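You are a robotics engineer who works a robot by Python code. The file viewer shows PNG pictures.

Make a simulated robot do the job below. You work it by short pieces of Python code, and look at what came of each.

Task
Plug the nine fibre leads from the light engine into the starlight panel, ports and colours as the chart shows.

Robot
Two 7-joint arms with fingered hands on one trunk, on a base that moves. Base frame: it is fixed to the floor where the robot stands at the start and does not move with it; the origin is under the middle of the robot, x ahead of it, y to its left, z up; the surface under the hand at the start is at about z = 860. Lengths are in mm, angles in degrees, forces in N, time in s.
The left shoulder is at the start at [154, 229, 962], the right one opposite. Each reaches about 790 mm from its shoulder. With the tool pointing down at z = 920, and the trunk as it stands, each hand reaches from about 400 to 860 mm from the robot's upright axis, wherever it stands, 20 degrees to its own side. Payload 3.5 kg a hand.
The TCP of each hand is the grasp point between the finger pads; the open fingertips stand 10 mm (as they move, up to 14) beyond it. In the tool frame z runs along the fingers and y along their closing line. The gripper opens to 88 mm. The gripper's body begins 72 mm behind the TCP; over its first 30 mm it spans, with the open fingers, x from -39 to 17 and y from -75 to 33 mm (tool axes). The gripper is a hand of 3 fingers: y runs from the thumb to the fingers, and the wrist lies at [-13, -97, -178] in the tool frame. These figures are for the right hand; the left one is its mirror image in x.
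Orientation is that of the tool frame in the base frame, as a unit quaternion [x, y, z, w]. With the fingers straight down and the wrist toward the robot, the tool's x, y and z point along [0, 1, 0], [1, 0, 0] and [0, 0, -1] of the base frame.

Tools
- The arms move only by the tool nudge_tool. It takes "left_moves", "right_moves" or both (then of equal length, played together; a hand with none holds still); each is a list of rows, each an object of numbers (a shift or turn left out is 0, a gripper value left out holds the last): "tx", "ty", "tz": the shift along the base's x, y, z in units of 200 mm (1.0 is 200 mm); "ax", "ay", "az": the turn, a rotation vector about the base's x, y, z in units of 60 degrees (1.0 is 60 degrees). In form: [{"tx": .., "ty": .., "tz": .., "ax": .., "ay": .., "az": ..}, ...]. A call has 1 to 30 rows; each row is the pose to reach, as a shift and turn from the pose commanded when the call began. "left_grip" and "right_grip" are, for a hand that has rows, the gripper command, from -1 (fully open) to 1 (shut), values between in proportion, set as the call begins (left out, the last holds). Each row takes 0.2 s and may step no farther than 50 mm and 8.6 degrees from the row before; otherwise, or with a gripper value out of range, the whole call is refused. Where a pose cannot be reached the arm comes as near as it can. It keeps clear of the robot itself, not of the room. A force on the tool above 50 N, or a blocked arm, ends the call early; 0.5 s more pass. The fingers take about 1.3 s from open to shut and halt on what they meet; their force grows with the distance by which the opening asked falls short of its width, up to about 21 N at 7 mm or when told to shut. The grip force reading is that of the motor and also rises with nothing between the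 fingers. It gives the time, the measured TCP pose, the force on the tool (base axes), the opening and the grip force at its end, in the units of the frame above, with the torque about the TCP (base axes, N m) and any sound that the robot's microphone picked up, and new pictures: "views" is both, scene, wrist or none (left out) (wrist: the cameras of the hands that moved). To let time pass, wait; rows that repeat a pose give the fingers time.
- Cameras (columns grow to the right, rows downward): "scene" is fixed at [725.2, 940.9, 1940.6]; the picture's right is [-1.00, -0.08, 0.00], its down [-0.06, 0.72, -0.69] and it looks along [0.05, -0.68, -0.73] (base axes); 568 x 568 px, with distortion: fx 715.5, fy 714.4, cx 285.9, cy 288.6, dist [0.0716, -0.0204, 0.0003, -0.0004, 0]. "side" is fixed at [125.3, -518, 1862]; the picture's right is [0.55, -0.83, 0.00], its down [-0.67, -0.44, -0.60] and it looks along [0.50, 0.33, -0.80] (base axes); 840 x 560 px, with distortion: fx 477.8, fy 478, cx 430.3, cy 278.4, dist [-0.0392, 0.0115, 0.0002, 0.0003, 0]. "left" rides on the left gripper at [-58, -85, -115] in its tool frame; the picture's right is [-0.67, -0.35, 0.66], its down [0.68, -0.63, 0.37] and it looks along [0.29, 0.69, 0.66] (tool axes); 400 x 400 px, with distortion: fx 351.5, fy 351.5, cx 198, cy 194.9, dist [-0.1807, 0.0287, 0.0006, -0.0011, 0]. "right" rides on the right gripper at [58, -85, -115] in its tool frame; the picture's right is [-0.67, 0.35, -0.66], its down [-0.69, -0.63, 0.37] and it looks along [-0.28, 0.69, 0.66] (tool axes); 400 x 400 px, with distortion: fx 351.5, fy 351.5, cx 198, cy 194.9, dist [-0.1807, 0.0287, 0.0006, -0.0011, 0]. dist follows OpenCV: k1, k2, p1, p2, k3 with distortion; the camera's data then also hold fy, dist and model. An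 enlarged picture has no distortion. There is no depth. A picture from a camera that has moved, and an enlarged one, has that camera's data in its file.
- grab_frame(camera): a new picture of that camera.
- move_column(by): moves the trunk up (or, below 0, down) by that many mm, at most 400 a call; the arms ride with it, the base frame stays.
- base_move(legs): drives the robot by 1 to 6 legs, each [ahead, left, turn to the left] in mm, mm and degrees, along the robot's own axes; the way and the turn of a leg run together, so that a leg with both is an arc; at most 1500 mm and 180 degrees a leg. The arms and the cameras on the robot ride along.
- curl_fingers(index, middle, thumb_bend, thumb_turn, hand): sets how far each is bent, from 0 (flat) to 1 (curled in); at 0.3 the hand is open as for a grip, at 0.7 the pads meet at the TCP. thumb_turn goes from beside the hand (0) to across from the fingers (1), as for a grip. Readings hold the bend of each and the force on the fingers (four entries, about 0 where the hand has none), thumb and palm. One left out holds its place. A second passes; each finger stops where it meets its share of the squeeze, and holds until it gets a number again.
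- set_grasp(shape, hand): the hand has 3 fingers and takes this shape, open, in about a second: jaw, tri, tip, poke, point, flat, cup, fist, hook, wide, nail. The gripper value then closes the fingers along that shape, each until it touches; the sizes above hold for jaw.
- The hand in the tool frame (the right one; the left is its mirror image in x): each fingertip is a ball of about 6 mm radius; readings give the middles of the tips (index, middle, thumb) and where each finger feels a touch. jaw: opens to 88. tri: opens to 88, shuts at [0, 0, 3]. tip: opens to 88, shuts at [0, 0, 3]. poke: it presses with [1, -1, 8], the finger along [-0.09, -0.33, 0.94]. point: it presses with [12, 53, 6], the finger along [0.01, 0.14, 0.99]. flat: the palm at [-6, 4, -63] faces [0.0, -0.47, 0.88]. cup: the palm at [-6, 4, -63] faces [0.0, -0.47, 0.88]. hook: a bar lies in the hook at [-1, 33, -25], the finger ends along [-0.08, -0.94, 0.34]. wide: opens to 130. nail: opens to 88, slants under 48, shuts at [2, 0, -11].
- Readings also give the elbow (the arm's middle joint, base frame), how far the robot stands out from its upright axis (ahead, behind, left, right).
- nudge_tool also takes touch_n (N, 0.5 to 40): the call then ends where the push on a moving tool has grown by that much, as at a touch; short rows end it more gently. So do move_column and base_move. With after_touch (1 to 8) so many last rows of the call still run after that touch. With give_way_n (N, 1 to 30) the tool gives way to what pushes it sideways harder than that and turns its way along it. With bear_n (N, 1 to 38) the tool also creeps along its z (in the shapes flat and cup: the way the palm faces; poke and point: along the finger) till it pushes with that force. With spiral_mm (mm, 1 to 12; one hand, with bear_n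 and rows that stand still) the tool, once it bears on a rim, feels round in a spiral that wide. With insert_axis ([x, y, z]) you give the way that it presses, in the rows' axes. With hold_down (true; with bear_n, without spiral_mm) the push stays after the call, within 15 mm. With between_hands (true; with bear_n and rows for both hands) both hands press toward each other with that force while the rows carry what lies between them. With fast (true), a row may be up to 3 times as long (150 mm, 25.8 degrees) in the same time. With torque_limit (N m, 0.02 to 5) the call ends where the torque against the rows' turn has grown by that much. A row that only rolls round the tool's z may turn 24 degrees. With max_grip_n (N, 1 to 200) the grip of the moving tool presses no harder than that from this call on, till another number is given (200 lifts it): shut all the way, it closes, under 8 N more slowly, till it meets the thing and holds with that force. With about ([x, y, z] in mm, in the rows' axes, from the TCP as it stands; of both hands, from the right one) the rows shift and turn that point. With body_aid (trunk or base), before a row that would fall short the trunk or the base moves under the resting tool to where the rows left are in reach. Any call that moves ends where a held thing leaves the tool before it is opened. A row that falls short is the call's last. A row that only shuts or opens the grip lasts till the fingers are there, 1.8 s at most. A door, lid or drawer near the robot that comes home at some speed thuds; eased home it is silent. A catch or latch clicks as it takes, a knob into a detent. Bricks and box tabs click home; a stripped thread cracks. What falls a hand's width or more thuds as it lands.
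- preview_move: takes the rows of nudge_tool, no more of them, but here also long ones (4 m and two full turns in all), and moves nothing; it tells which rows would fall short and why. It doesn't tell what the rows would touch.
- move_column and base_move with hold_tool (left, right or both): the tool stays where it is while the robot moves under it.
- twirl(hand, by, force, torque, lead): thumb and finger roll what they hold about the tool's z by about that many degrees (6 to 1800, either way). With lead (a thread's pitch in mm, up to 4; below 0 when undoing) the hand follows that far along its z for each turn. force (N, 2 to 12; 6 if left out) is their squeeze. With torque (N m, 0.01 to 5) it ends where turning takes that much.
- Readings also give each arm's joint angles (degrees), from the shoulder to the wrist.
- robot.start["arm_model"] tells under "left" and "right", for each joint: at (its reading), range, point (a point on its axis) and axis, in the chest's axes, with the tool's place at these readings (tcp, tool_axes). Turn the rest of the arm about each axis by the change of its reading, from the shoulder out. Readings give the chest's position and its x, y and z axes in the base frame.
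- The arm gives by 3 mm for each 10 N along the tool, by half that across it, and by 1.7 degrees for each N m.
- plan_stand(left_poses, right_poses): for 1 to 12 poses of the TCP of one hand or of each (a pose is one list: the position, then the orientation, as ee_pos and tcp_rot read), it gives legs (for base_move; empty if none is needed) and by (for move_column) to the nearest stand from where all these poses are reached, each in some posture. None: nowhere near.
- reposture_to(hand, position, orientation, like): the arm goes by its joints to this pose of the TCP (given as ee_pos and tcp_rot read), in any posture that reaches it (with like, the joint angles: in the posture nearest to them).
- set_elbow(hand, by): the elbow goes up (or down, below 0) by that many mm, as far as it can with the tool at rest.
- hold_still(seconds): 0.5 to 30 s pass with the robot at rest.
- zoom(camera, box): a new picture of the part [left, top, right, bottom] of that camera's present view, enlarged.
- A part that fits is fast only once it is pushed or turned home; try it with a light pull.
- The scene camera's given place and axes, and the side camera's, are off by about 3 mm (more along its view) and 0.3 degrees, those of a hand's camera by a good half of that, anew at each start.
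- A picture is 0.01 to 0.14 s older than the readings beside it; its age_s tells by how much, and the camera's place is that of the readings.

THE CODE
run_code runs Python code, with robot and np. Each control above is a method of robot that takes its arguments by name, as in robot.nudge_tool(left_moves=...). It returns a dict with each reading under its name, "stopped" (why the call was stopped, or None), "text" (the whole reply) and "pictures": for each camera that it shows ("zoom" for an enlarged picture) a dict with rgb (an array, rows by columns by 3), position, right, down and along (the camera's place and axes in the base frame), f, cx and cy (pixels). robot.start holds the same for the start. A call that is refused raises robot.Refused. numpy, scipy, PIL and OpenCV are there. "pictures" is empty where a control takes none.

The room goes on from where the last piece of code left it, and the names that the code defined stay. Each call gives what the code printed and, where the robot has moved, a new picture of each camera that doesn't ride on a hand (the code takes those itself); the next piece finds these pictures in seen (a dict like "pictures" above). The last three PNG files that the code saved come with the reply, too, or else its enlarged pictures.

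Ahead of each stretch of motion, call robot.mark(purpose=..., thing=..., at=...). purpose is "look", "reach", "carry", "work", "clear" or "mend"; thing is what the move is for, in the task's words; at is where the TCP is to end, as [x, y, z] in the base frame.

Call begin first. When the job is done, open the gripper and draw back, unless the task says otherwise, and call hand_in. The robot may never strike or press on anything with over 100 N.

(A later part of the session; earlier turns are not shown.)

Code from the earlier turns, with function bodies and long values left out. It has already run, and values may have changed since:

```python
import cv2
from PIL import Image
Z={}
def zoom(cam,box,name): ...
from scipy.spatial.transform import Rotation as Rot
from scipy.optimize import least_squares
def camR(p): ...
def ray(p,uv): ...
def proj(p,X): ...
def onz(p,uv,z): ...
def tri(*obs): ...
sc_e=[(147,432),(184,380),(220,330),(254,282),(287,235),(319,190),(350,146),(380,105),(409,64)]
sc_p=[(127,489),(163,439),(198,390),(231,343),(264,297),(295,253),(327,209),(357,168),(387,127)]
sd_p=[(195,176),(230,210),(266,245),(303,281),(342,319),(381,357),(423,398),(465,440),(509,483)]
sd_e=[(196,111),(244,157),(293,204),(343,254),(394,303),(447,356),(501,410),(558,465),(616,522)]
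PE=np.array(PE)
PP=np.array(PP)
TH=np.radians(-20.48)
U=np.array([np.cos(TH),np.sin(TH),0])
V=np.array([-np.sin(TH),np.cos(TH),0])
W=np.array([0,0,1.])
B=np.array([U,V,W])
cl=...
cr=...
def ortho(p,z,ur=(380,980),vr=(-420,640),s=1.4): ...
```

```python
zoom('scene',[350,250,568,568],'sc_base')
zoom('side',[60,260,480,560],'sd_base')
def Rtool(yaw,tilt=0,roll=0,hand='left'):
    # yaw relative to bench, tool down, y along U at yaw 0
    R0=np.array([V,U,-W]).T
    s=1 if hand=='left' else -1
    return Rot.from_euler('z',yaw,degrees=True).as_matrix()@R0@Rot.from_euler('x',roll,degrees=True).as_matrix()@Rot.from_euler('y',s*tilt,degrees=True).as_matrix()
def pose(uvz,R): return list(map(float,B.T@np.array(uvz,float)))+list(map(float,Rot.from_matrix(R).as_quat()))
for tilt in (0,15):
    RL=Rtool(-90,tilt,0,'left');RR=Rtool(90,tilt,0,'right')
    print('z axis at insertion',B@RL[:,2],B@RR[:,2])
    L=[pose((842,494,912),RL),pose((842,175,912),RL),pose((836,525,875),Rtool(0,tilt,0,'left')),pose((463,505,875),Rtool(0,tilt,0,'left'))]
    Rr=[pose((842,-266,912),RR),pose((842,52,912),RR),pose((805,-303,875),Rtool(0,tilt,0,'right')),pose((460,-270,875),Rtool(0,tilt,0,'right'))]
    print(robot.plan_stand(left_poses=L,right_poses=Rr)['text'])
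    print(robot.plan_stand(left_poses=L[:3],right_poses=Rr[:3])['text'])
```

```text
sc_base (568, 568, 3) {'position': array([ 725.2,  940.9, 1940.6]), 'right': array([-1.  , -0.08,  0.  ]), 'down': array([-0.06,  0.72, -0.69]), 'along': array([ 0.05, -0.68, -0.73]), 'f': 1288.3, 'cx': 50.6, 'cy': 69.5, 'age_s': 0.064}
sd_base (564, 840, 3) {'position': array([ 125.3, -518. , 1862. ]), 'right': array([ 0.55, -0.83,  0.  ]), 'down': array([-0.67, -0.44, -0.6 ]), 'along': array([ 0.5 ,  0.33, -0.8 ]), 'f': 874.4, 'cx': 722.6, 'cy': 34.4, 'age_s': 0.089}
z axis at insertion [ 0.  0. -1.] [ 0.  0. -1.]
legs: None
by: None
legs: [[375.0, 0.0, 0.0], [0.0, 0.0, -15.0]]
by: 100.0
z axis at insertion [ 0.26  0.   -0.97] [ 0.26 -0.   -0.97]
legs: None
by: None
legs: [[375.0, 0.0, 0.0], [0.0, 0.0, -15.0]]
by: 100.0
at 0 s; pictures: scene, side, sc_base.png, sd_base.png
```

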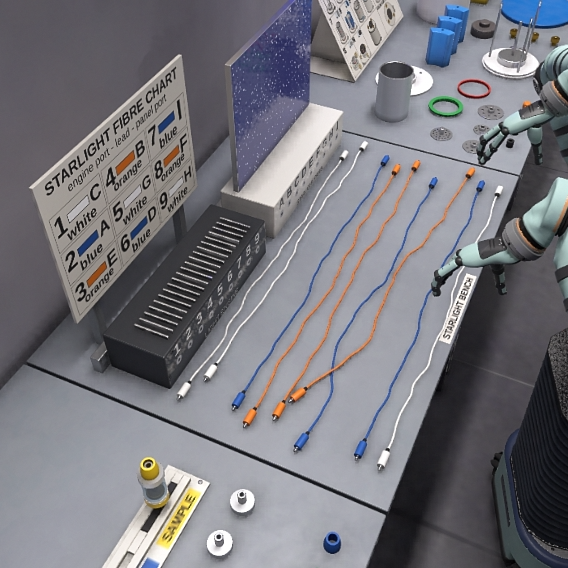

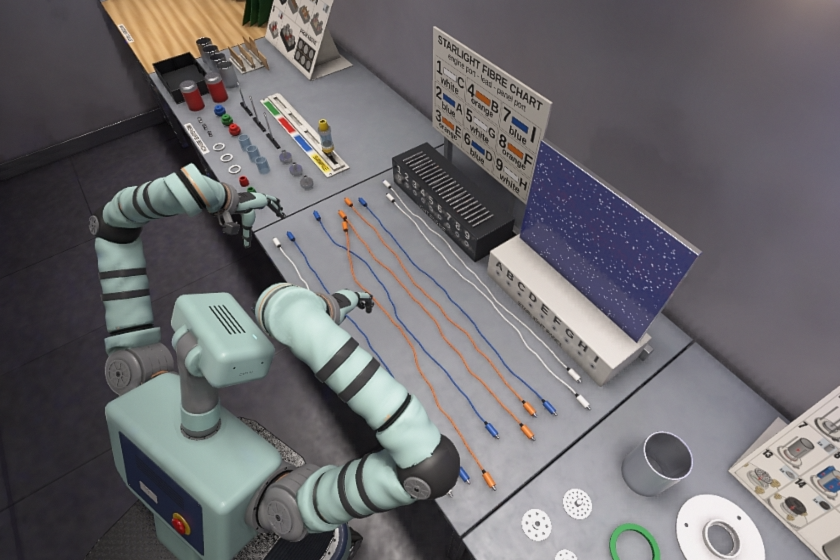

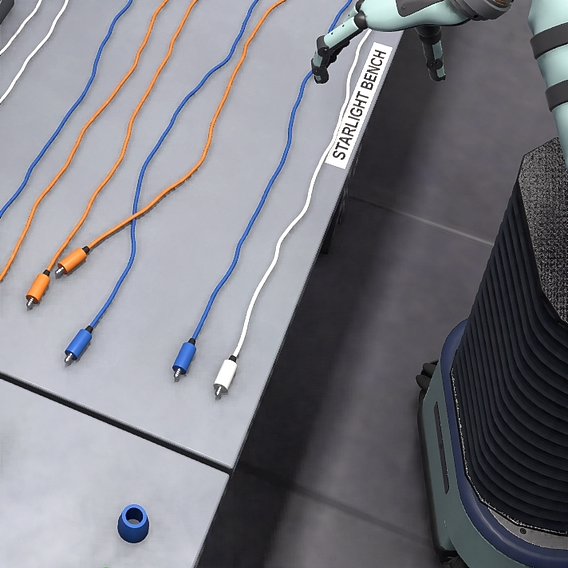

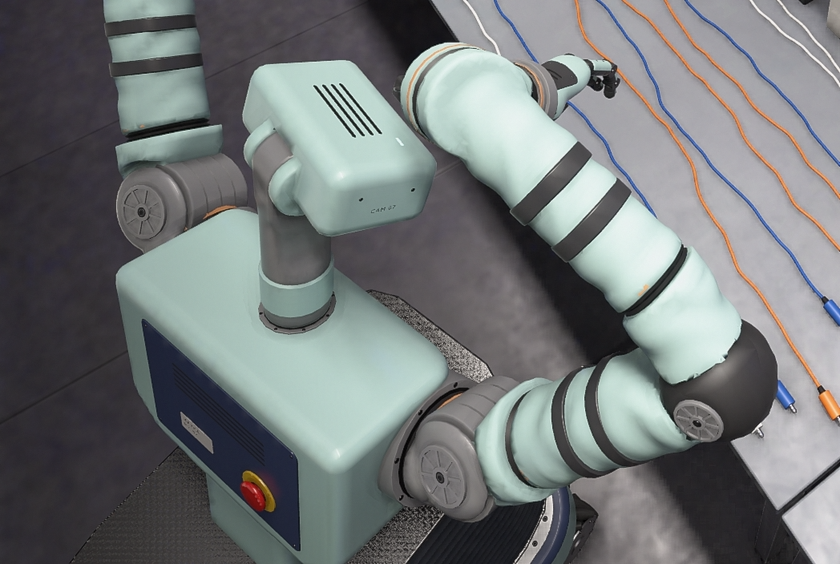

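```python
zoom('side',[190,380,360,560],'sd_b2')
zoom('scene',[468,300,568,480],'sc_b2')
AM=robot.start['arm_model']
def fk(hand,q,full=False):
    m=AM[hand];R=np.eye(3);t=np.zeros(3);pts=[]
    for i in range(7):
        a=np.array(m['axis'][i]);p=np.array(m['point'][i]);pts.append(R@p+t)
        Ri=Rot.from_rotvec(a/np.linalg.norm(a)*np.radians(q[i]-m['at'][i])).as_matrix()
        t=R@(p-Ri@p)+t;R=R@Ri
    P=R@np.array(m['tcp'])+t;Rt=R@np.array(m['tool_axes']).T
    return (P,Rt,pts) if full else (P,Rt)
cp=np.array(robot.start['chest position']);cR=np.array(robot.start['chest axes']).T
for h in('left','right'):
    P,Rt,pts=fk(h,AM[h]['at'],True);print(cp+cR@P);print(np.array([cp+cR@p for p in pts]))
```

```text
sd_b2 (564, 840, 3) {'position': array([ 125.3, -518. , 1862. ]), 'right': array([ 0.55, -0.83,  0.  ]), 'down': array([-0.67, -0.44, -0.6 ]), 'along': array([ 0.5 ,  0.33, -0.8 ]), 'f': 1454.5, 'cx': 900.7, 'cy': -310.1, 'age_s': 0.089}
sc_b2 (568, 568, 3) {'position': array([ 725.2,  940.9, 1940.6]), 'right': array([-1.  , -0.08,  0.  ]), 'down': array([-0.06,  0.72, -0.69]), 'along': array([ 0.05, -0.68, -0.73]), 'f': 2275.6, 'cx': -345.8, 'cy': -36.0, 'age_s': 0.064}
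[ 499.73  151.47 1122.99]
[[ 131.76  173.9   930.81]
 [ 154.41  230.1   960.35]
 [ 202.43  286.39 1012.21]
 [ 323.2   395.47 1149.24]
 [ 359.69  331.17 1210.48]
 [ 402.17  164.26 1300.44]
 [ 435.41  164.26 1256.7 ]]
[ 402.16 -157.53 1145.37]
[[ 131.8  -172.1   930.87]
 [ 151.59 -227.9   963.03]
 [ 188.86 -288.91 1018.3 ]
 [ 280.71 -410.43 1166.88]
 [ 297.08 -342.13 1232.23]
 [ 304.73 -170.34 1322.87]
 [ 338.02 -170.34 1279.  ]]
at 0 s; pictures: sd_b2.png, sc_b2.png
```

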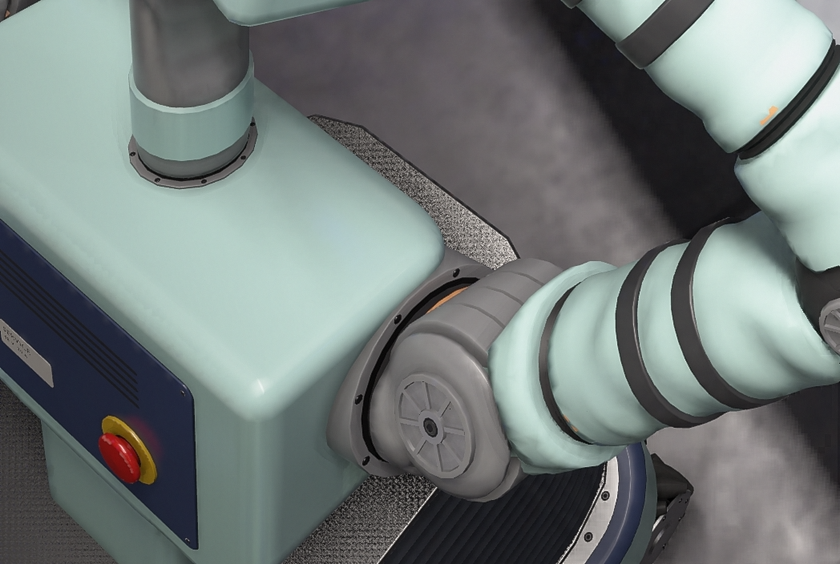

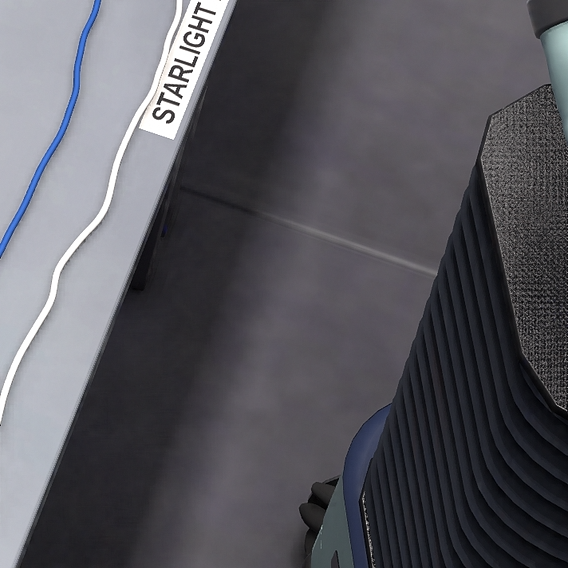

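```python
print(tri((Z['sd_b2'],(362,126)),(Z['sc_b2'],(520,355))))
print(tri((Z['sd_b2'],(510,240)),(Z['sc_b2'],(480,163))))
print(tri((Z['sd_b2'],(315,116)),(Z['sc_b2'],(555,405))))
# chest top corners, assume y=-150
for uv in [(440,240),(258,392)]:
    o,v=ray(Z['sd_b2'],uv)
    for y in (-130,-150): print(uv,o+v*(y-o[1])/v[1])
for h in ('left','right'):
    m=AM[h]
    for i in range(7):
        for j in range(i+1,min(7,i+3)):
            p1,a1,p2,a2=[np.array(x) for x in (m['point'][i],m['axis'][i],m['point'][j],m['axis'][j])]
            n=np.cross(a1,a2)
            if np.linalg.norm(n)>.1: print(h,i,j,round(abs((p2-p1)@n)/np.linalg.norm(n),1),end=' | ')
    print()
print(robot.preview_move(left_moves=[{'tx':1.5,'ty':0,'tz':-1}])['text'])
```

```text
(array([237.34,  81.05, 709.72]), [1.2, 1.2])
(array([236.05, -78.82, 706.53]), [2.4, 2.4])
(array([222.33, 118.15, 710.93]), [0.8, 0.8])
(440, 240) [ 191.89 -130.    934.44]
(440, 240) [ 188.46 -150.    982.25]
(258, 392) [  73.45 -130.    994.74]
(258, 392) [  76.12 -150.   1039.44]
left 0 1 19.9 | left 0 2 0.1 | left 1 2 0.0 | left 1 3 301.1 | left 2 3 28.8 | left 2 4 0.0 | left 3 4 28.9 | left 3 5 173.1 | left 4 5 0.0 | left 4 6 0.0 | left 5 6 0.0 | 
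right 0 1 19.9 | right 0 2 0.0 | right 1 2 0.0 | right 1 3 301.2 | right 2 3 28.9 | right 2 4 0.0 | right 3 4 28.9 | right 3 5 251.3 | right 4 5 0.0 | right 4 6 0.0 | right 5 6 0.0 | 
every row is in reach
left fingertips at the last pose, as now bent (base frame): [[852.0, 146.0, 921.0], [853.0, 160.0, 920.0], [753.0, 151.0, 922.0]]
at 0 s; pictures: scene, side
```

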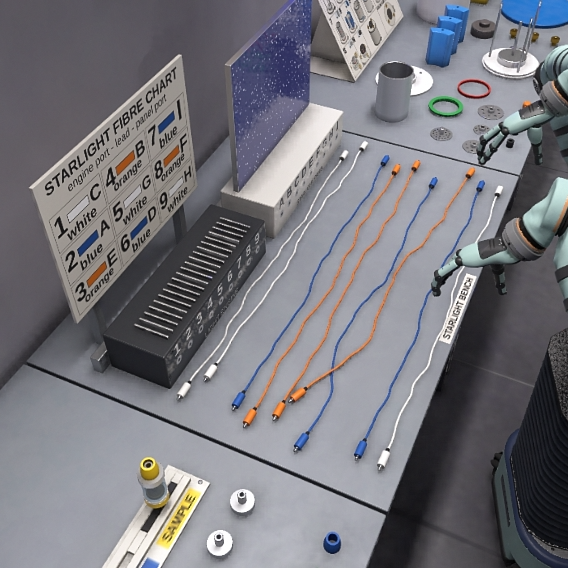

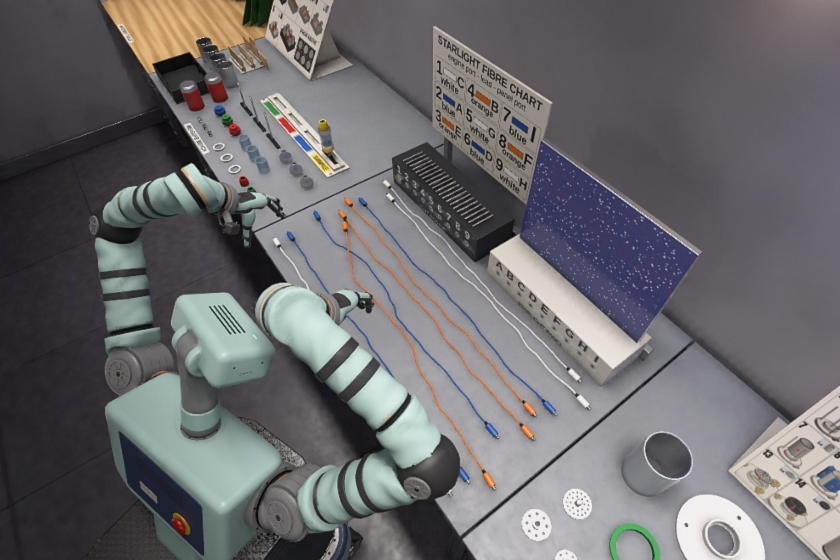

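```python
def chest_for(u,v,hd=-20.48):
    Rz=Rot.from_euler('z',hd,degrees=True).as_matrix()
    return B.T@np.array([u,v,0])+Rz@(cp+np.array([4,0,0])),Rz@cR
def ik(hand,P,R,ch,q0,wq=0.02):
    m=AM[hand];rg=np.array(m['range']);c,C=ch
    Pl=C.T@(P-c);Rl=C.T@R
    def f(q):
        p,r=fk(hand,q)
        return np.r_[p-Pl,200*Rot.from_matrix(r@Rl.T).as_rotvec(),wq*(q-q0)]
    s=least_squares(f,np.clip(q0,rg[:,0]+1,rg[:,1]-1),bounds=(rg[:,0],rg[:,1]),max_nfev=60)
    return s.x,np.linalg.norm(s.fun[:6])
def wristd(hand,P,R,ch):
    c,C=ch;s=1 if hand=='left' else -1
    w=P+R@np.array([13*s,-97,-178]);sh=c+C@np.array(AM[hand]['point'][1]);return np.linalg.norm(w-sh)
ch=chest_for(170,114)
for tilt in (10,15,20,25):
  for roll in (0,-10,-20):
    out=[]
    for uvz,yaw in [((842,494,912),-90),((842,335,912),-90),((842,175,912),-90)]:
        out.append(wristd('left',B.T@np.array(uvz),Rtool(yaw,tilt,roll,'left'),ch))
    for uvz in [(820,525,875),(600,535,875),(463,505,875)]:
        out.append(wristd('left',B.T@np.array(uvz),Rtool(0,tilt,0,'left'),ch))
    print(tilt,roll,np.round(out))
q=np.array(AM['left']['at'])
for e in (2,10,20,30,40,60,120,144):
    q2=q.copy();q2[3]=e;pts=fk('left',q2,True)[2];print(e,np.linalg.norm(pts[5]-pts[1]))
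Image.fromarray(cv2.resize(np.clip(robot.start['pictures']['left']['rgb'][260:,160:].astype(float)*3,0,255).astype(np.uint8),None,fx=3,fy=3,interpolation=cv2.INTER_CUBIC)).save('under.png')
```

```text
10 0 [568. 520. 517. 437. 262. 174.]
10 -10 [578. 521. 509. 437. 262. 174.]
10 -20 [586. 523. 503. 437. 262. 174.]
15 0 [555. 504. 502. 431. 252. 160.]
15 -10 [564. 506. 494. 431. 252. 160.]
15 -20 [573. 508. 488. 431. 252. 160.]
20 0 [541. 489. 486. 425. 241. 147.]
20 -10 [550. 490. 478. 425. 241. 147.]
20 -20 [559. 492. 472. 425. 241. 147.]
25 0 [527. 474. 471. 420. 231. 132.]
25 -10 [536. 475. 463. 420. 231. 132.]
25 -20 [545. 477. 457. 420. 231. 132.]
2 587.942570089234
10 589.8265621608481
20 588.1435292787296
30 581.9873804854485
40 571.405064877885
60 537.317959795584
120 343.79882131053944
144 236.79107765642794
at 0 s; pictures: under.png
```

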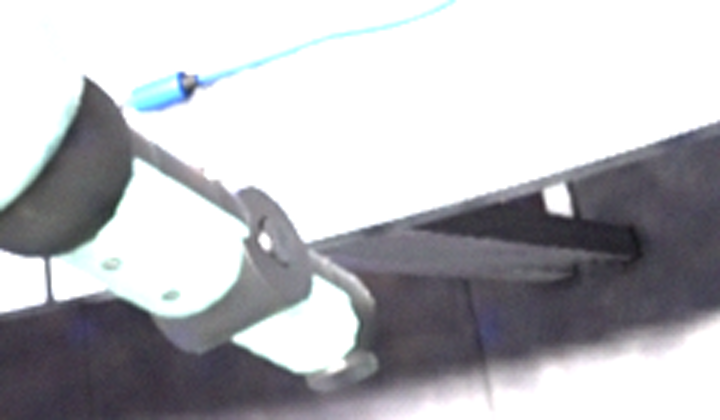

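```python
from scipy.spatial.transform import Slerp
def simpath(hand,q,keys,ch,n=6):
    c,C=ch;p,r=fk(hand,q);P0=c+C@p;R0=C@r
    for uvz,R in keys:
        P=B.T@np.array(uvz,float);sl=Slerp([0,1],Rot.from_matrix([R0,R]));em=0
        for t in np.linspace(0,1,n+1)[1:]:
            q,e=ik(hand,P0+(P-P0)*t,sl(t).as_matrix(),ch,q);em=max(em,e)
        el=B@(c+C@fk(hand,q,True)[2][3])
        print(hand,uvz,np.round(q),round(em,1),'elbow',np.round(el));P0,R0=P,R
    return q
ch=chest_for(170,114)
T=15
for h,s in(('left',1),('right',-1)):
    m=lambda v:114+s*(v-114)
    keys=[((810,m(500),875),Rtool(0,T,0,h)),((842,m(335),912),Rtool(-90*s,T,0,h)),((842,m(494),912),Rtool(-90*s,T,0,h)),((842,m(175),912),Rtool(-90*s,T,0,h)),((700,m(530),875),Rtool(0,T,0,h)),((600,m(535),875),Rtool(0,T,0,h))]
    simpath(h,np.array(AM[h]['at']),keys,ch)
```

```text
left (810, 500, 875) [108.  94. -71. 103.  97. -86.  60.] 0.0 elbow [ 466.  609. 1020.]
left (842, 335, 912) [106.  70. -55.  74. 145. -94. -35.] 0.0 elbow [561. 542. 991.]
left (842, 494, 912) [ 104.   76.  -53.   52.  159. -114.  -49.] 0.0 elbow [538. 565. 994.]
left (842, 175, 912) [114.  53. -60.  75. 132. -84. -21.] 0.0 elbow [610. 459. 997.]
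left (700, 530, 875) [103. 116. -68. 124. 100. -80.  59.] 0.0 elbow [ 351.  635. 1040.]
left (600, 535, 875) [106. 138. -71. 141. 105. -74.  53.] 0.0 elbow [ 240.  617. 1047.]
right (810, -272, 875) [ 120.   94.  -85.  103. -130.   81. -168.] 0.0 elbow [ 462. -377. 1036.]
right (842, -107, 912) [ 163.   75. -147.  112. -114.    3. -172.] 120.1 elbow [ 488. -302. 1136.]
right (842, -266, 912) [ 147.   72. -145.   51. -154.  -95.  -82.] 143.7 elbow [ 529. -297. 1096.]
right (842, 53, 912) [ 157.   45. -141.   75. -161.  -54.  -72.] 0.0 elbow [ 555. -162. 1155.]
right (700, -302, 875) [ 141.   74. -147.   39. -164. -104.   -3.] 183.5 elbow [ 528. -312. 1075.]
right (600, -307, 875) [ 151.   92. -147.   52. -164. -114.   -2.] 227.8 elbow [ 454. -367. 1070.]
at 0 s; pictures: none, as the robot has not moved
```

```python
qL=np.array([108,94,-71,103,97,-86,60.])
pl,rl=fk('left',qL)
import itertools
for sg in itertools.product((1,-1),repeat=3):
    q=qL.copy();q[4:]*=sg
    p,r=fk('right',q);print(sg,np.round(p),np.round(pl))
h,s='right',-1
m=lambda v:114+s*(v-114)
rng=np.random.default_rng(0);sols=[]
for i in range(12):
    q0=np.r_[qL[:4],rng.uniform(-160,160,3)]
    q,e=ik(h,B.T@np.array((810,m(500),875)),Rtool(0,T,0,h),ch,q0,wq=np.array([.1]*4+[1e-4]*3))
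    if e<1: print(np.round(q))
```

```text
(1, 1, 1) [ 515. -388.  160.] [515. 388. 160.]
(1, 1, -1) [ 526. -427.  199.] [515. 388. 160.]
(1, -1, 1) [ 311. -356.  477.] [515. 388. 160.]
(1, -1, -1) [ 367. -358.  481.] [515. 388. 160.]
(-1, 1, 1) [ 246. -234.  402.] [515. 388. 160.]
(-1, 1, -1) [ 247. -200.  357.] [515. 388. 160.]
(-1, -1, 1) [ 494. -332.  133.] [515. 388. 160.]
(-1, -1, -1) [ 495. -280.  154.] [515. 388. 160.]
[ 108.   94.  -71.  103. -133.   86. -171.]
[  75.   81.  -24.  101. -154.  108.  172.]
[108.  94. -71. 103.  97. -86.  59.]
[108.  94. -71. 103.  97. -86.  59.]
[  75.   81.  -24.  101. -154.  108.  172.]
[ 108.   94.  -71.  103. -133.   86. -171.]
[  75.   81.  -24.  101. -154.  108.  172.]
[108.  94. -71. 103.  97. -86.  59.]
[108.  94. -71. 103.  97. -86.  59.]
[108.  94. -71. 103.  97. -86.  59.]
[108.  94. -71. 103.  97. -86.  59.]
at 0 s; pictures: none, as the robot has not moved
```

```python
ST={'r':robot.start}
LOG=[]
def upd(r,show=True,tag=''):
    ST['r']=r
    if show: rep(r,tag)
    return r
def cur(h):
    r=ST['r'];return np.array(r[h+'_ee_pos'],float),Rot.from_quat(r[h+'_tcp_rot']).as_matrix()
def rep(r=None,tag='',hands=('left','right')):
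    r=r or ST['r']
    print(f"[{tag}] t={r['time']} stopped={r['stopped']}")
    for h in hands:
        print('  ',h[0],'uvz',B@np.array(r[h+'_ee_pos']),'F',B@np.array(r[h+'_ft_force']),'w',r[h+'_grip_width'],'gf',r[h+'_grip_force'],'ff',r[h+'_finger forces'])
def X(u,v,z): return B.T@np.array([u,v,z],float)
def mark(p,thing,P): robot.mark(purpose=p,thing=thing,at=[float(round(x,1)) for x in P])
mark('reach','fibre leads on the starlight bench',X(675,264,1121))
r=upd(robot.base_move(legs=[[187.7,82.5,-20.68]]))
print(r['text'])
print(B@np.array(r['robot x, y, heading'][:2]+[0]))
```

```text
[] t=2.2 stopped=None
   l uvz [ 668.94  266.49 1121.6 ] F [ 0.3   0.33 -0.2 ] w 87.4 gf 0.0 ff [0.1, 0.0, 0.0, 0.1, 0.0, 0.0]
   r uvz [ 569.93  -42.9  1144.5 ] F [ 0.67 -0.07 -0.3 ] w 87.7 gf 0.1 ff [0.0, 0.0, 0.1, 0.0, 0.1, 0.0]
time: 2.2
left_ee_pos: [719.9, 15.6, 1121.6]
left_tcp_rot: [0.822, 0.569, -0.001, 0.0]
left_ft_force: [0.4, 0.2, -0.2]
left_torque: [-0.02, 0.0, -0.02]
left_grip_width: 87.4
left_grip_force: 0.0
left_shape: jaw
left_bend: [0.3, 0.3, 0.3, 0.97]
left_finger forces: [0.1, 0.0, 0.0, 0.1, 0.0, 0.0]
left_fingertips: [[-4.5, 49.2, 2.2], [8.1, 50.3, 3.3], [-0.6, -50.3, 1.1]]
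left_joint angles: [155.1, 71.8, -71.8, 98.8, 147.8, -130.6, 109.6]
left_elbow: [637.9, 308.8, 1148.3]
right_ee_pos: [518.9, -239.6, 1144.5]
right_tcp_rot: [0.822, 0.569, 0.0, -0.001]
right_ft_force: [0.6, -0.3, -0.3]
right_torque: [-0.02, 0.02, -0.02]
right_grip_width: 87.7
right_grip_force: 0.1
right_shape: jaw
right_bend: [0.3, 0.3, 0.3, 0.97]
right_finger forces: [0.0, 0.0, 0.1, 0.0, 0.1, 0.0]
right_fingertips: [[6.3, 49.6, 2.0], [-8.7, 49.7, 3.1], [-0.4, -49.5, 0.8]]
right_joint angles: [166.3, 76.5, -70.8, 107.0, -123.7, 142.9, -165.7]
right_elbow: [312.4, -433.3, 1170.1]
trunk travel left (down, up): [-50.0, 404.0]
robot x, y, heading: [196.1, 51.3, -20.9]
stands out: [568.0, 247.0, 462.0, 480.0]
chest position: [286.7, 17.3, 947.1]
chest axes: [[0.85, -0.3204, -0.4183], [0.3527, 0.9357, 0.0001], [0.3913, -0.1476, 0.9083]]
[165.76 116.67   0.  ]
at 2 s; pictures: scene, side
```

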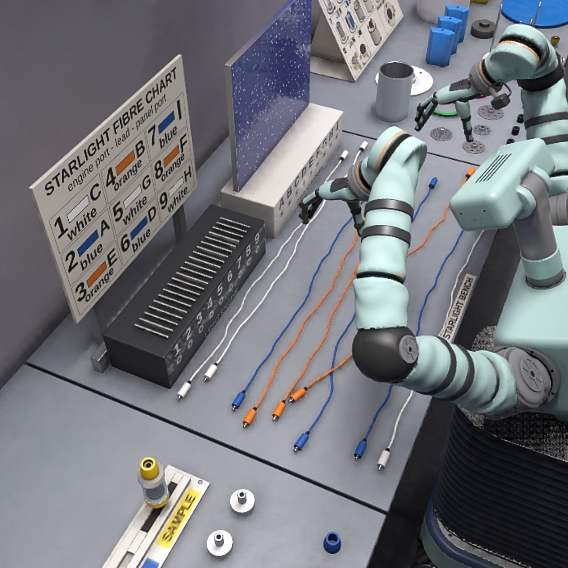

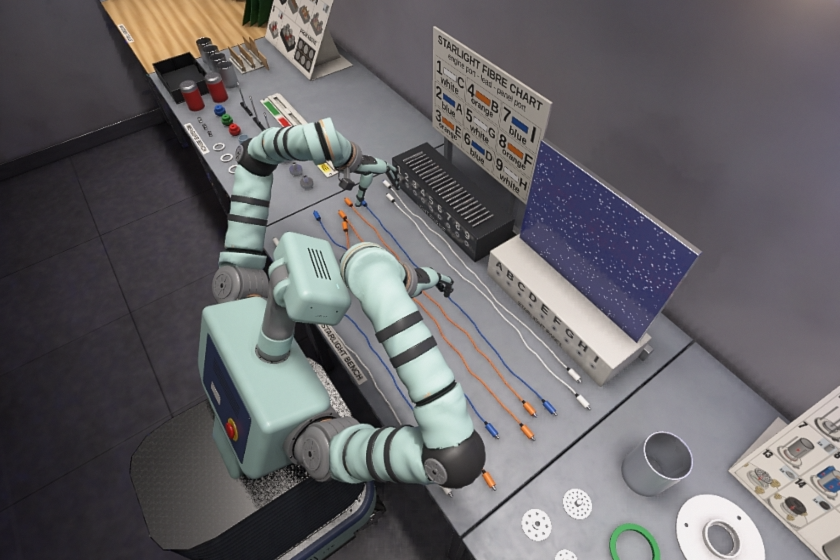

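```python
HP={}
def grab(name,hands=('left','right'),scale=2,save=True):
    ims=[]
    for h in hands:
        r=robot.grab_frame(camera=h);p=dict(r['pictures'][h]);p['tool']=cur(h);p['hand']=h;HP[name+'_'+h[0]]=p
        ims.append(cv2.resize(p['rgb'],None,fx=scale,fy=scale,interpolation=cv2.INTER_CUBIC))
    if save: Image.fromarray(np.hstack(ims)).save(name+'.png')
    return r
for h in('left','right'):
    p=dict(robot.start['pictures'][h]);p['tool']=(np.array(robot.start[h+'_ee_pos']),Rot.from_quat(robot.start[h+'_tcp_rot']).as_matrix());p['hand']=h;HP['s0_'+h[0]]=p
r=grab('s1')
print(r['text'],r.keys())
for k in('s0_l','s1_l'):print(k,2*proj(HP[k],PE).round(1).T)
for k in('s0_r','s1_r'):print(k,2*proj(HP[k],np.r_[PE[3:],PP[:4]]).round(1).T)
```

```text
taken dict_keys(['stopped', 'text', 'taken', 'pictures'])
s0_l [[366.  399.2 434.2 471.6 509.8 551.  593.6 637.4 682.2]
 [180.2 154.6 128.  100.6  71.8  42.6  12.4 -17.2 -47.6]]
s1_l [[288.2 323.6 361.  401.6 442.8 487.6 533.8 581.4 630. ]
 [587.8 553.8 517.4 478.8 438.  394.6 349.2 302.6 254. ]]
s0_r [[273.8 294.6 315.6 337.4 359.2 381.6 453.4 476.  498.6 520.8]
 [  2.4  34.2  68.4 103.4 139.6 176.4 293.8 332.2 370.6 408.4]]
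s1_r [[ -85.   -51.   -15.8   21.    59.    98.6  225.8  265.6  304.6  342.4]
 [-116.6  -83.4  -47.6  -10.8   28.2   68.2  194.6  235.4  275.2  313.6]]
at 2 s; pictures: s1.png
```

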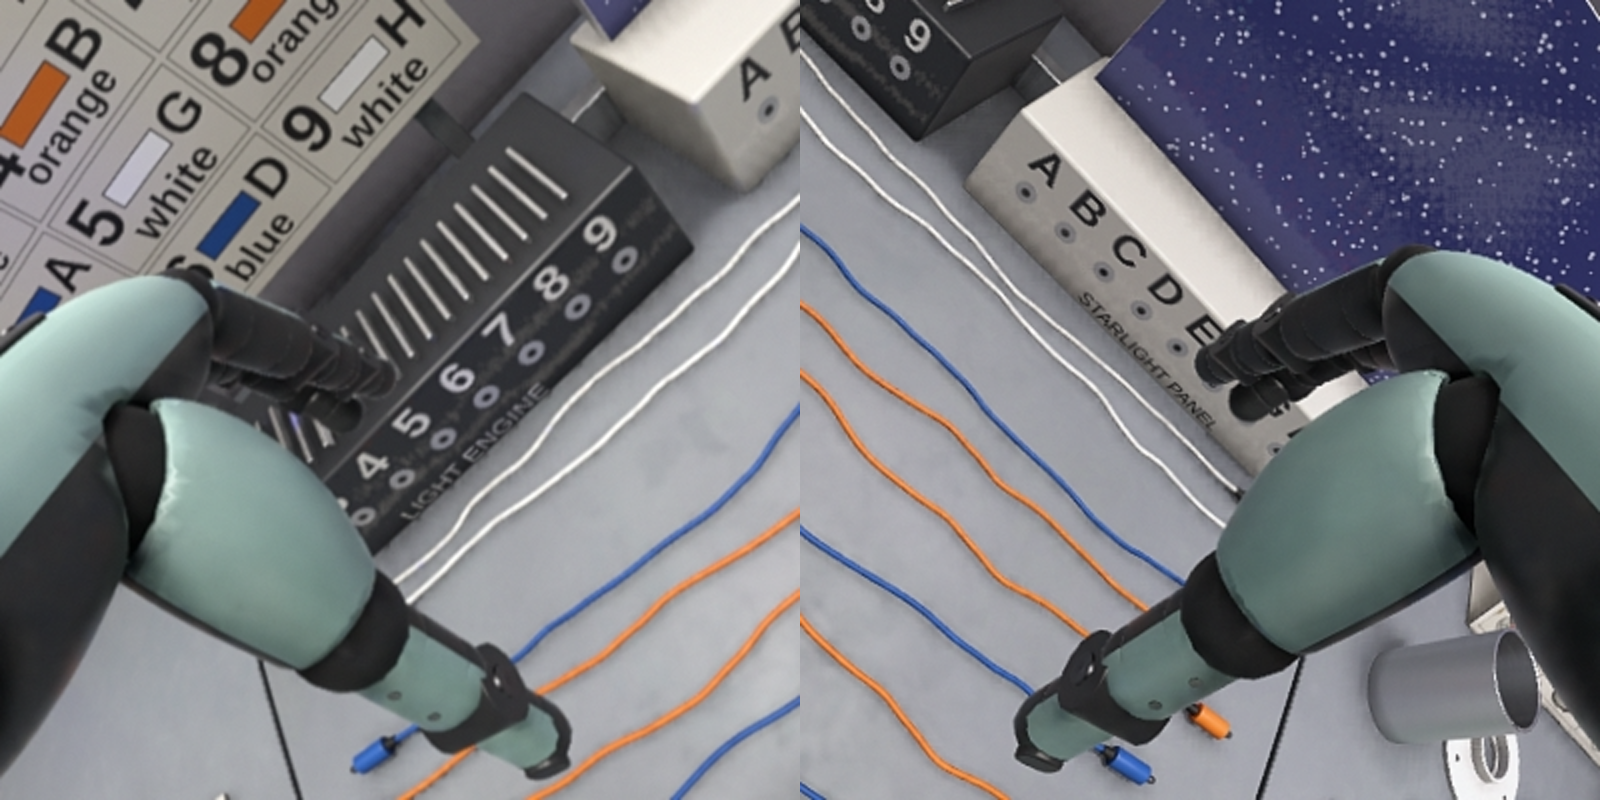

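```python
PORT={str(i+1):PE[i].copy() for i in range(9)};PORT.update({c:PP[i].copy() for i,c in enumerate('ABCDEFGHI')})
def facepatch(p,P,half=16,s=5):
    g=(np.arange(-half*s,half*s+1))/s
    vv,zz=np.meshgrid(-g,-g)
    Xs=P+vv[...,None]*V+zz[...,None]*W
    q=proj(p,Xs.reshape(-1,3)).reshape(*vv.shape,2).astype(np.float32)
    return cv2.remap(p['rgb'],q[...,0],q[...,1],cv2.INTER_CUBIC),q
def findport(p,name,P=None,search=6):
    P=PORT[name] if P is None else P
    s=5;im,q=facepatch(p,P,10+search,s)
    h,w=p['rgb'].shape[:2]
    c=q[q.shape[0]//2,q.shape[1]//2]
    if not(8<c[0]<w-8 and 8<c[1]<h-8): return None
    g=np.arange(-10*s,10*s+1)/s;rr=np.hypot(*np.meshgrid(g,g))
    t=np.where(rr<3.2,60,np.where(rr<8,140,50 if name.isdigit() else 170)).astype(np.float32);t=cv2.GaussianBlur(t,(0,0),3)
    m=cv2.matchTemplate(cv2.cvtColor(im,cv2.COLOR_RGB2GRAY).astype(np.float32),t,cv2.TM_CCOEFF_NORMED)
    _,sc,_,loc=cv2.minMaxLoc(m)
    return q[loc[1]+10*s,loc[0]+10*s].astype(float),sc,im,(loc[0]+10*s,loc[1]+10*s)
for k in('sc_eng','sc_panel'):Z[k]['cam']='scene'
for k in('sd_eng','sd_panel'):Z[k]['cam']='side'
OBS=[];rows=[]
for k,p in [(k,Z[k]) for k in('sc_eng','sc_panel','sd_eng','sd_panel')]+list(HP.items()):
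    row=[]
    for n in PORT:
        f=findport(p,n)
        if f and f[1]>0.72:
            OBS.append((k,n,f[0]));im=f[2].copy();cv2.circle(im,f[3],40,(255,0,0),1);cv2.putText(im,f'{n} {f[1]:.2f}',(2,14),0,.5,(255,255,0),1);row.append(im)
    row=(row+[np.zeros((161,161,3),np.uint8)]*10)[:10];rows.append(np.hstack(row))
Image.fromarray(np.vstack(rows)).resize((1200,960)).save('ports.png')
```

```text
at 2 s; pictures: ports.png
```

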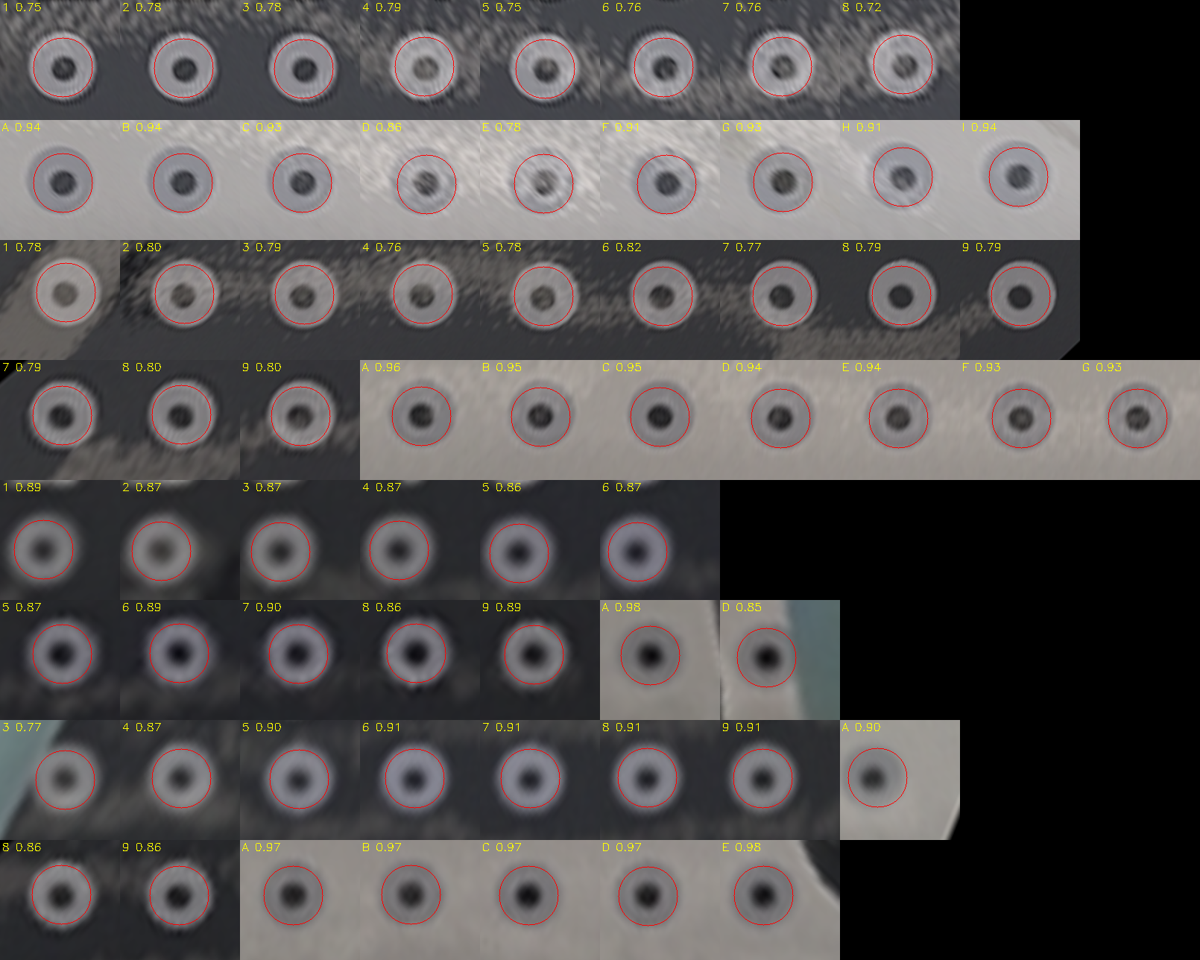

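```python
def findport(p,name,P=None,search=8):
    P=PORT[name] if P is None else P
    s=5;T_=11;im,q=facepatch(p,P,T_+search,s)
    h,w=p['rgb'].shape[:2]
    c=q[q.shape[0]//2,q.shape[1]//2]
    if not(8<c[0]<w-8 and 8<c[1]<h-8): return None
    g=np.arange(-T_*s,T_*s+1)/s;rr=np.hypot(*np.meshgrid(g,g))
    t=np.where(rr<3.3,60,np.where(rr<8.9,140,50 if name.isdigit() else 170)).astype(np.float32);t=cv2.GaussianBlur(t,(0,0),3)
    m=cv2.matchTemplate(cv2.cvtColor(im,cv2.COLOR_RGB2GRAY).astype(np.float32),t,cv2.TM_CCOEFF_NORMED)
    _,sc,_,loc=cv2.minMaxLoc(m)
    return q[loc[1]+T_*s,loc[0]+T_*s].astype(float),sc,im,(loc[0]+T_*s,loc[1]+T_*s)
CAL={c:np.zeros(6) for c in('scene','side','left','right')}
def corr(p,cal=None,ex=None):
    cal=CAL if cal is None else cal
    c=p.get('hand') or p.get('cam') or ('scene' if p['position'][1]>900 else 'side')
    d=cal[c]+(0 if ex is None else ex);R=camR(p);q=dict(p)
    q['position']=np.array(p['position'])+R.T@d[:3]
    R2=Rot.from_rotvec(np.radians(d[3:])).as_matrix()@R
    q['right'],q['down'],q['along']=R2;return q
def addobs(k,p,thr=.85):
    got=[]
    for n in PORT:
        f=findport(corr(p),n)
        if f and f[1]>thr: OBS.append((k,n,f[0]));got.append(n)
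    PIC[k]=p;return got
OBS=[];PIC={}
for k in('sc_eng','sc_panel','sd_eng','sd_panel'):print(k,addobs(k,Z[k]))
for k in HP:print(k,addobs(k,HP[k]))
def portmodel(g):
    out={}
    for names,o in(('123456789',g[:4]),('ABCDEFGHI',g[4:8])):
        a=np.radians(o[3]);d=np.cos(a)*V-np.sin(a)*U
        for i,n in enumerate(names): out[n]=B.T@o[:3]-(i-4)*g[8]*d
    return out
G=np.array([862,335,912,0,864.5,-107,912,0,40.])
def ba(verbose=True):
    global G
    cams=list(CAL);hk=[k for k in PIC if 'hand' in PIC[k] and any(o[0]==k for o in OBS)]
    by={}
    for k,n,uv in OBS: by.setdefault(k,[]).append((n,uv))
    def f(x):
        pm=portmodel(x[:9]);cal={c:x[9+6*i:15+6*i] for i,c in enumerate(cams)};ex={k:x[33+6*i:39+6*i] for i,k in enumerate(hk)}
        r=[]
        for k,l in by.items():
            p=corr(PIC[k],cal,ex.get(k));e=proj(p,[pm[n] for n,_ in l])-np.array([u for _,u in l])
            r.append(e.ravel()/(0.3 if 'hand' in p else 0.6))
        for c in cams: r.append(cal[c]/([3,3,5,.3,.3,.3] if c in('scene','side') else [1.7,1.7,2.5,.17,.17,.17]))
        for k in hk: r.append(ex[k]/[.4,.4,.4,.08,.08,.08])
        r.append([(x[8]-40)/.05,(x[2]-x[6])/.3,(x[3]-x[7])/.5])
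        return np.concatenate(r)
    x0=np.r_[G,np.concatenate([CAL[c] for c in cams]),np.zeros(6*len(hk))]
    s=least_squares(f,x0,loss='soft_l1',f_scale=2)
    G=s.x[:9]
    for i,c in enumerate(cams):CAL[c]=s.x[9+6*i:15+6*i]
    PORT.update(portmodel(G))
    if verbose:
        sd=np.sqrt(np.diag(np.linalg.inv(s.jac.T@s.jac)))
        print('G',G,'sd',sd[:9],'rms',np.sqrt(np.mean(s.fun**2)));print(CAL)
ba()
for d in (cl,cr):
  for k,(a,b) in d.items():
    Xx,e=tri((corr(Z[a[0]]),a[1]),(corr(Z[b[0]]),b[1]));print(k,B@Xx,e)
```

```text
sc_eng ['1', '2', '3', '4', '5', '6', '7', '8', '9']
sc_panel ['A', 'B', 'C', 'D', 'F', 'G', 'H', 'I']
sd_eng ['1', '2', '3', '4', '5', '6', '7', '8', '9']
sd_panel ['7', '8', '9', 'A', 'B', 'C', 'D', 'E', 'F', 'G', 'H', 'I']
s0_l ['1', '2', '3', '4', '5', '6']
s0_r ['5', '6', '7', '8', '9', 'A']
s1_l ['4', '5', '6', '7', '8', '9', 'A']
s1_r ['8', '9', 'A', 'B', 'C', 'D', 'E']
G [ 867.46  338.49  905.04    0.06  870.23 -105.85  904.96    0.09   39.99] sd [1.66 1.44 1.78 0.13 1.68 1.44 1.79 0.13 0.05] rms 0.3065922837839428
{'scene': array([-1.54,  1.2 , -3.4 ,  0.15,  0.19, -0.11]), 'side': array([ 0.02, -0.35,  0.71,  0.06, -0.08,  0.06]), 'left': array([-0.03,  0.12, -3.09, -0.02, -0.11, -0.06]), 'right': array([-0.75,  0.76,  0.14,  0.13,  0.12,  0.06])}
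W1 [841.62 532.48 867.63] [0.2, 0.2]
W2 [818.03 476.09 867.99] [0.4, 0.4]
B3 [741.65 509.91 867.54] [0.1, 0.1]
O4 [706.95 533.64 867.82] [0.2, 0.2]
O5 [666.82 498.51 868.07] [0.4, 0.4]
B6 [605.22 539.8  867.93] [0.3, 0.3]
O7 [650.13 454.53 867.53] [0.2, 0.2]
B8 [507.92 510.51 866.79] [0.0, 0.0]
W9 [466.55 511.79 867.36] [0.2, 0.2]
W1 [ 842.49 -249.97  867.51] [0.1, 0.1]
W2 [ 811.62 -306.46  867.16] [0.0, 0.0]
B3 [ 742.69 -272.39  866.93] [0.2, 0.2]
O4 [ 705.8  -248.98  866.84] [0.1, 0.1]
O5 [ 667.01 -283.61  867.5 ] [0.1, 0.1]
B6 [ 608.87 -236.35  866.9 ] [0.0, 0.0]
O7 [ 539.33 -310.61  867.1 ] [0.0, 0.0]
B8 [ 504.57 -272.01  866.5 ] [0.4, 0.4]
at 2 s; pictures: none, as the robot has not moved
```

```python
def drawplug(im,p,C,a,sc=1,off=(0,0),col=(255,0,0),L=30,Rb=7.5,pin=12):
    a=a/np.linalg.norm(a);n1=np.cross(a,W);n1/=np.linalg.norm(n1);n2=np.cross(a,n1)
    th=np.linspace(0,2*np.pi,33);ring=np.outer(np.cos(th),n1)+np.outer(np.sin(th),n2)
    for s0,r0,s1,r1 in((-L/2,Rb,L/2,Rb),(L/2,3,L/2+pin-2,3),(L/2+pin-2,3,L/2+pin,1.5),(-L/2-8,2.5,-L/2,4.5)):
        q=proj(p,np.r_[C+a*s0+r0*ring,C+a*s1+r1*ring]);q=((q-off+.5)*sc-.5)
        cv2.polylines(im,[cv2.convexHull((q*8).astype(np.int32))],True,col,1,cv2.LINE_AA,3)
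def boxat(cam,P,half=24):
    p=corr(dict(robot.start['pictures'][cam]));c=proj(p,P)[0];
    return [int(c[0]-half),int(c[1]-half),int(c[0]+half),int(c[1]+half)]
def zat(cam,P,half=24):
    p=dict(robot.zoom(camera=cam,box=boxat(cam,P,half))['pictures']['zoom']);p['cam']=cam;return p
def crop(p,P,mm=35,size=320):
    c=proj(p,P)[0];d=(P-p['position'])@p['along'];h=mm*p['f']/d;sc=size/(2*h);off=c-h
    M=np.array([[sc,0,(-off[0]+.5)*sc-.5],[0,sc,(-off[1]+.5)*sc-.5]])
    return cv2.warpAffine(p['rgb'],M,(size,size),flags=cv2.INTER_CUBIC),sc,off
ims=[]
for C,a,ks in((X(741.65,509.9,867.5),V,('sc_pl1','sd_plL')),(X(742.7,-272.4,867.2),-V,('sc_plR1','sd_plR1'))):
    for k in ks:
        p=corr(Z[k]);im,sc,off=crop(p,C,32,380);drawplug(im,p,C,a,sc,off);ims.append(im)
Image.fromarray(np.hstack(ims)).save('pl.png')
```

```text
at 2 s; pictures: pl.png
```

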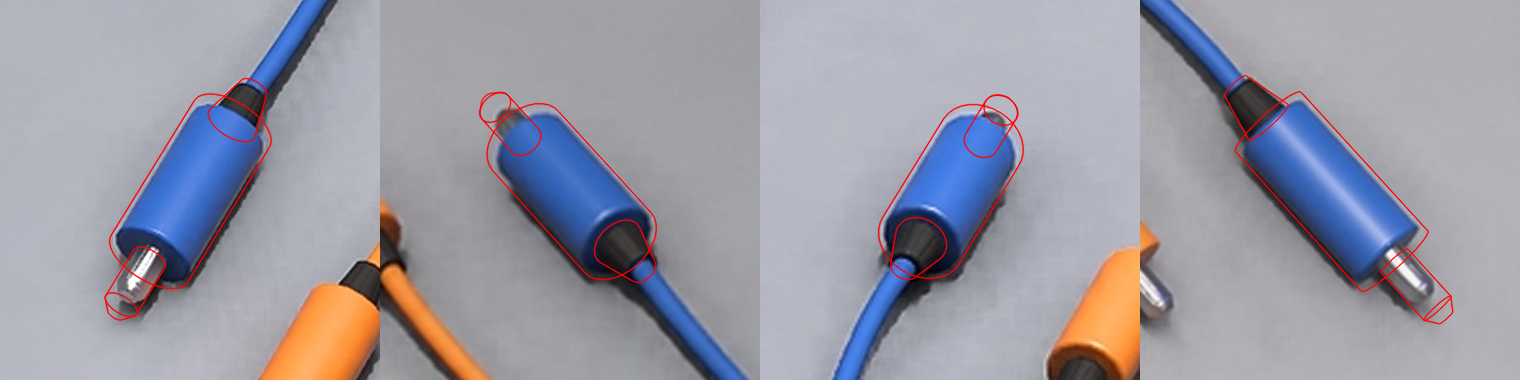

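```python
def chest():
    r=ST['r'];return np.array(r['chest position'])+np.array(r['chest axes'][0])*0+4.5*U,np.array(r['chest axes']).T
T=12
ch=chest();q0=np.array(ST['r']['right_joint angles'])
Pg=X(720,-280,1020);Rg=Rtool(0,T,0,'right')
q1,e=ik('right',Pg,Rg,ch,np.array([135,94,-71,110,115,-105,75.]));print(q1,e)
for t in np.linspace(0,1,11):
    p,r,pts=fk('right',q0+(q1-q0)*t,True);print(round(t,1),B@(ch[0]+ch[1]@p),B@ch[1]@r[:,2],B@(ch[0]+ch[1]@pts[5]),B@(ch[0]+ch[1]@pts[3]))
for nm,k,uv in (('slab bottom right','sd_panel',(662,407)),('slab bottom left','sd_panel',(267,62))):
    print(nm,B@onz(corr(Z[k]),uv,945))
print('box top',B@tri((corr(Z['sd_panel']),(172,104)),(corr(Z['sc_panel']),(88,457)))[0],B@tri((corr(Z['sd_panel']),(575,492)),(corr(Z['sc_panel']),(415,12)))[0])
print('eng top',B@tri((corr(Z['sd_eng']),(685,497)),(corr(Z['sc_eng']),(434,-8)))[0])
s0=robot.start['pictures']
print('chart',B@tri((corr(s0['scene']),(31,186)),(corr(s0['side']),(433,27)))[0],B@tri((corr(s0['scene']),(77,322)),(corr(s0['side']),(432,127)))[0],B@tri((corr(s0['scene']),(182,55)),(corr(s0['side']),(550,106)))[0])
```

```text
[ 132.86  102.25  -72.74  103.53  122.77 -109.83   61.4 ] 0.003220561754302659
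0.0 [ 568.86  -43.05 1147.22] [ 0.  0. -1.] [ 471.44  -55.65 1324.76] [ 446.43 -295.34 1168.33]
0.1 [ 571.17   -1.23 1144.16] [-0.11  0.3  -0.95] [ 494.75  -73.69 1317.58] [ 449.43 -306.61 1155.58]
0.2 [ 557.07   48.85 1168.74] [-0.3   0.66 -0.69] [ 516.64  -92.37 1308.69] [ 450.78 -317.55 1142.84]
0.3 [ 546.49   79.75 1231.58] [-0.42  0.89 -0.17] [ 536.93 -111.63 1298.23] [ 450.48 -328.1  1130.26]
0.4 [ 567.41   69.14 1314.76] [-0.3   0.84  0.45] [ 555.46 -131.39 1286.37] [ 448.58 -338.21 1117.99]
0.5 [ 630.5    13.01 1376.56] [0.11 0.5  0.86] [ 572.09 -151.56 1273.28] [ 445.13 -347.8  1106.18]
0.6 [ 716.25  -71.55 1378.63] [0.61 0.04 0.79] [ 586.7  -172.07 1259.15] [ 440.21 -356.83 1094.97]
0.7 [ 786.71 -156.93 1312.83] [ 0.9  -0.32  0.29] [ 599.17 -192.81 1244.2 ] [ 433.89 -365.23 1084.49]
0.8 [ 810.86 -221.37 1205.33] [ 0.83 -0.44 -0.35] [ 609.44 -213.69 1228.63] [ 426.28 -372.95 1074.85]
0.9 [ 782.57 -259.3  1097.35] [ 0.46 -0.36 -0.81] [ 617.44 -234.6  1212.66] [ 417.5  -379.93 1066.17]
1.0 [ 720.04 -279.99 1019.94] [ 0.   -0.21 -0.98] [ 623.16 -255.45 1196.54] [ 407.67 -386.12 1058.55]
slab bottom right [ 970.42 -294.64  945.  ]
slab bottom left [964.78  85.55 945.  ]
box top [871.65  91.48 952.78] [ 871.95 -303.39  951.09]
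eng top [869.58 146.07 943.41]
chart [1029.09  552.11 1286.2 ] [1028.17  552.43  986.2 ] [1027.72  132.06 1282.13]
at 2 s; pictures: none, as the robot has not moved
```

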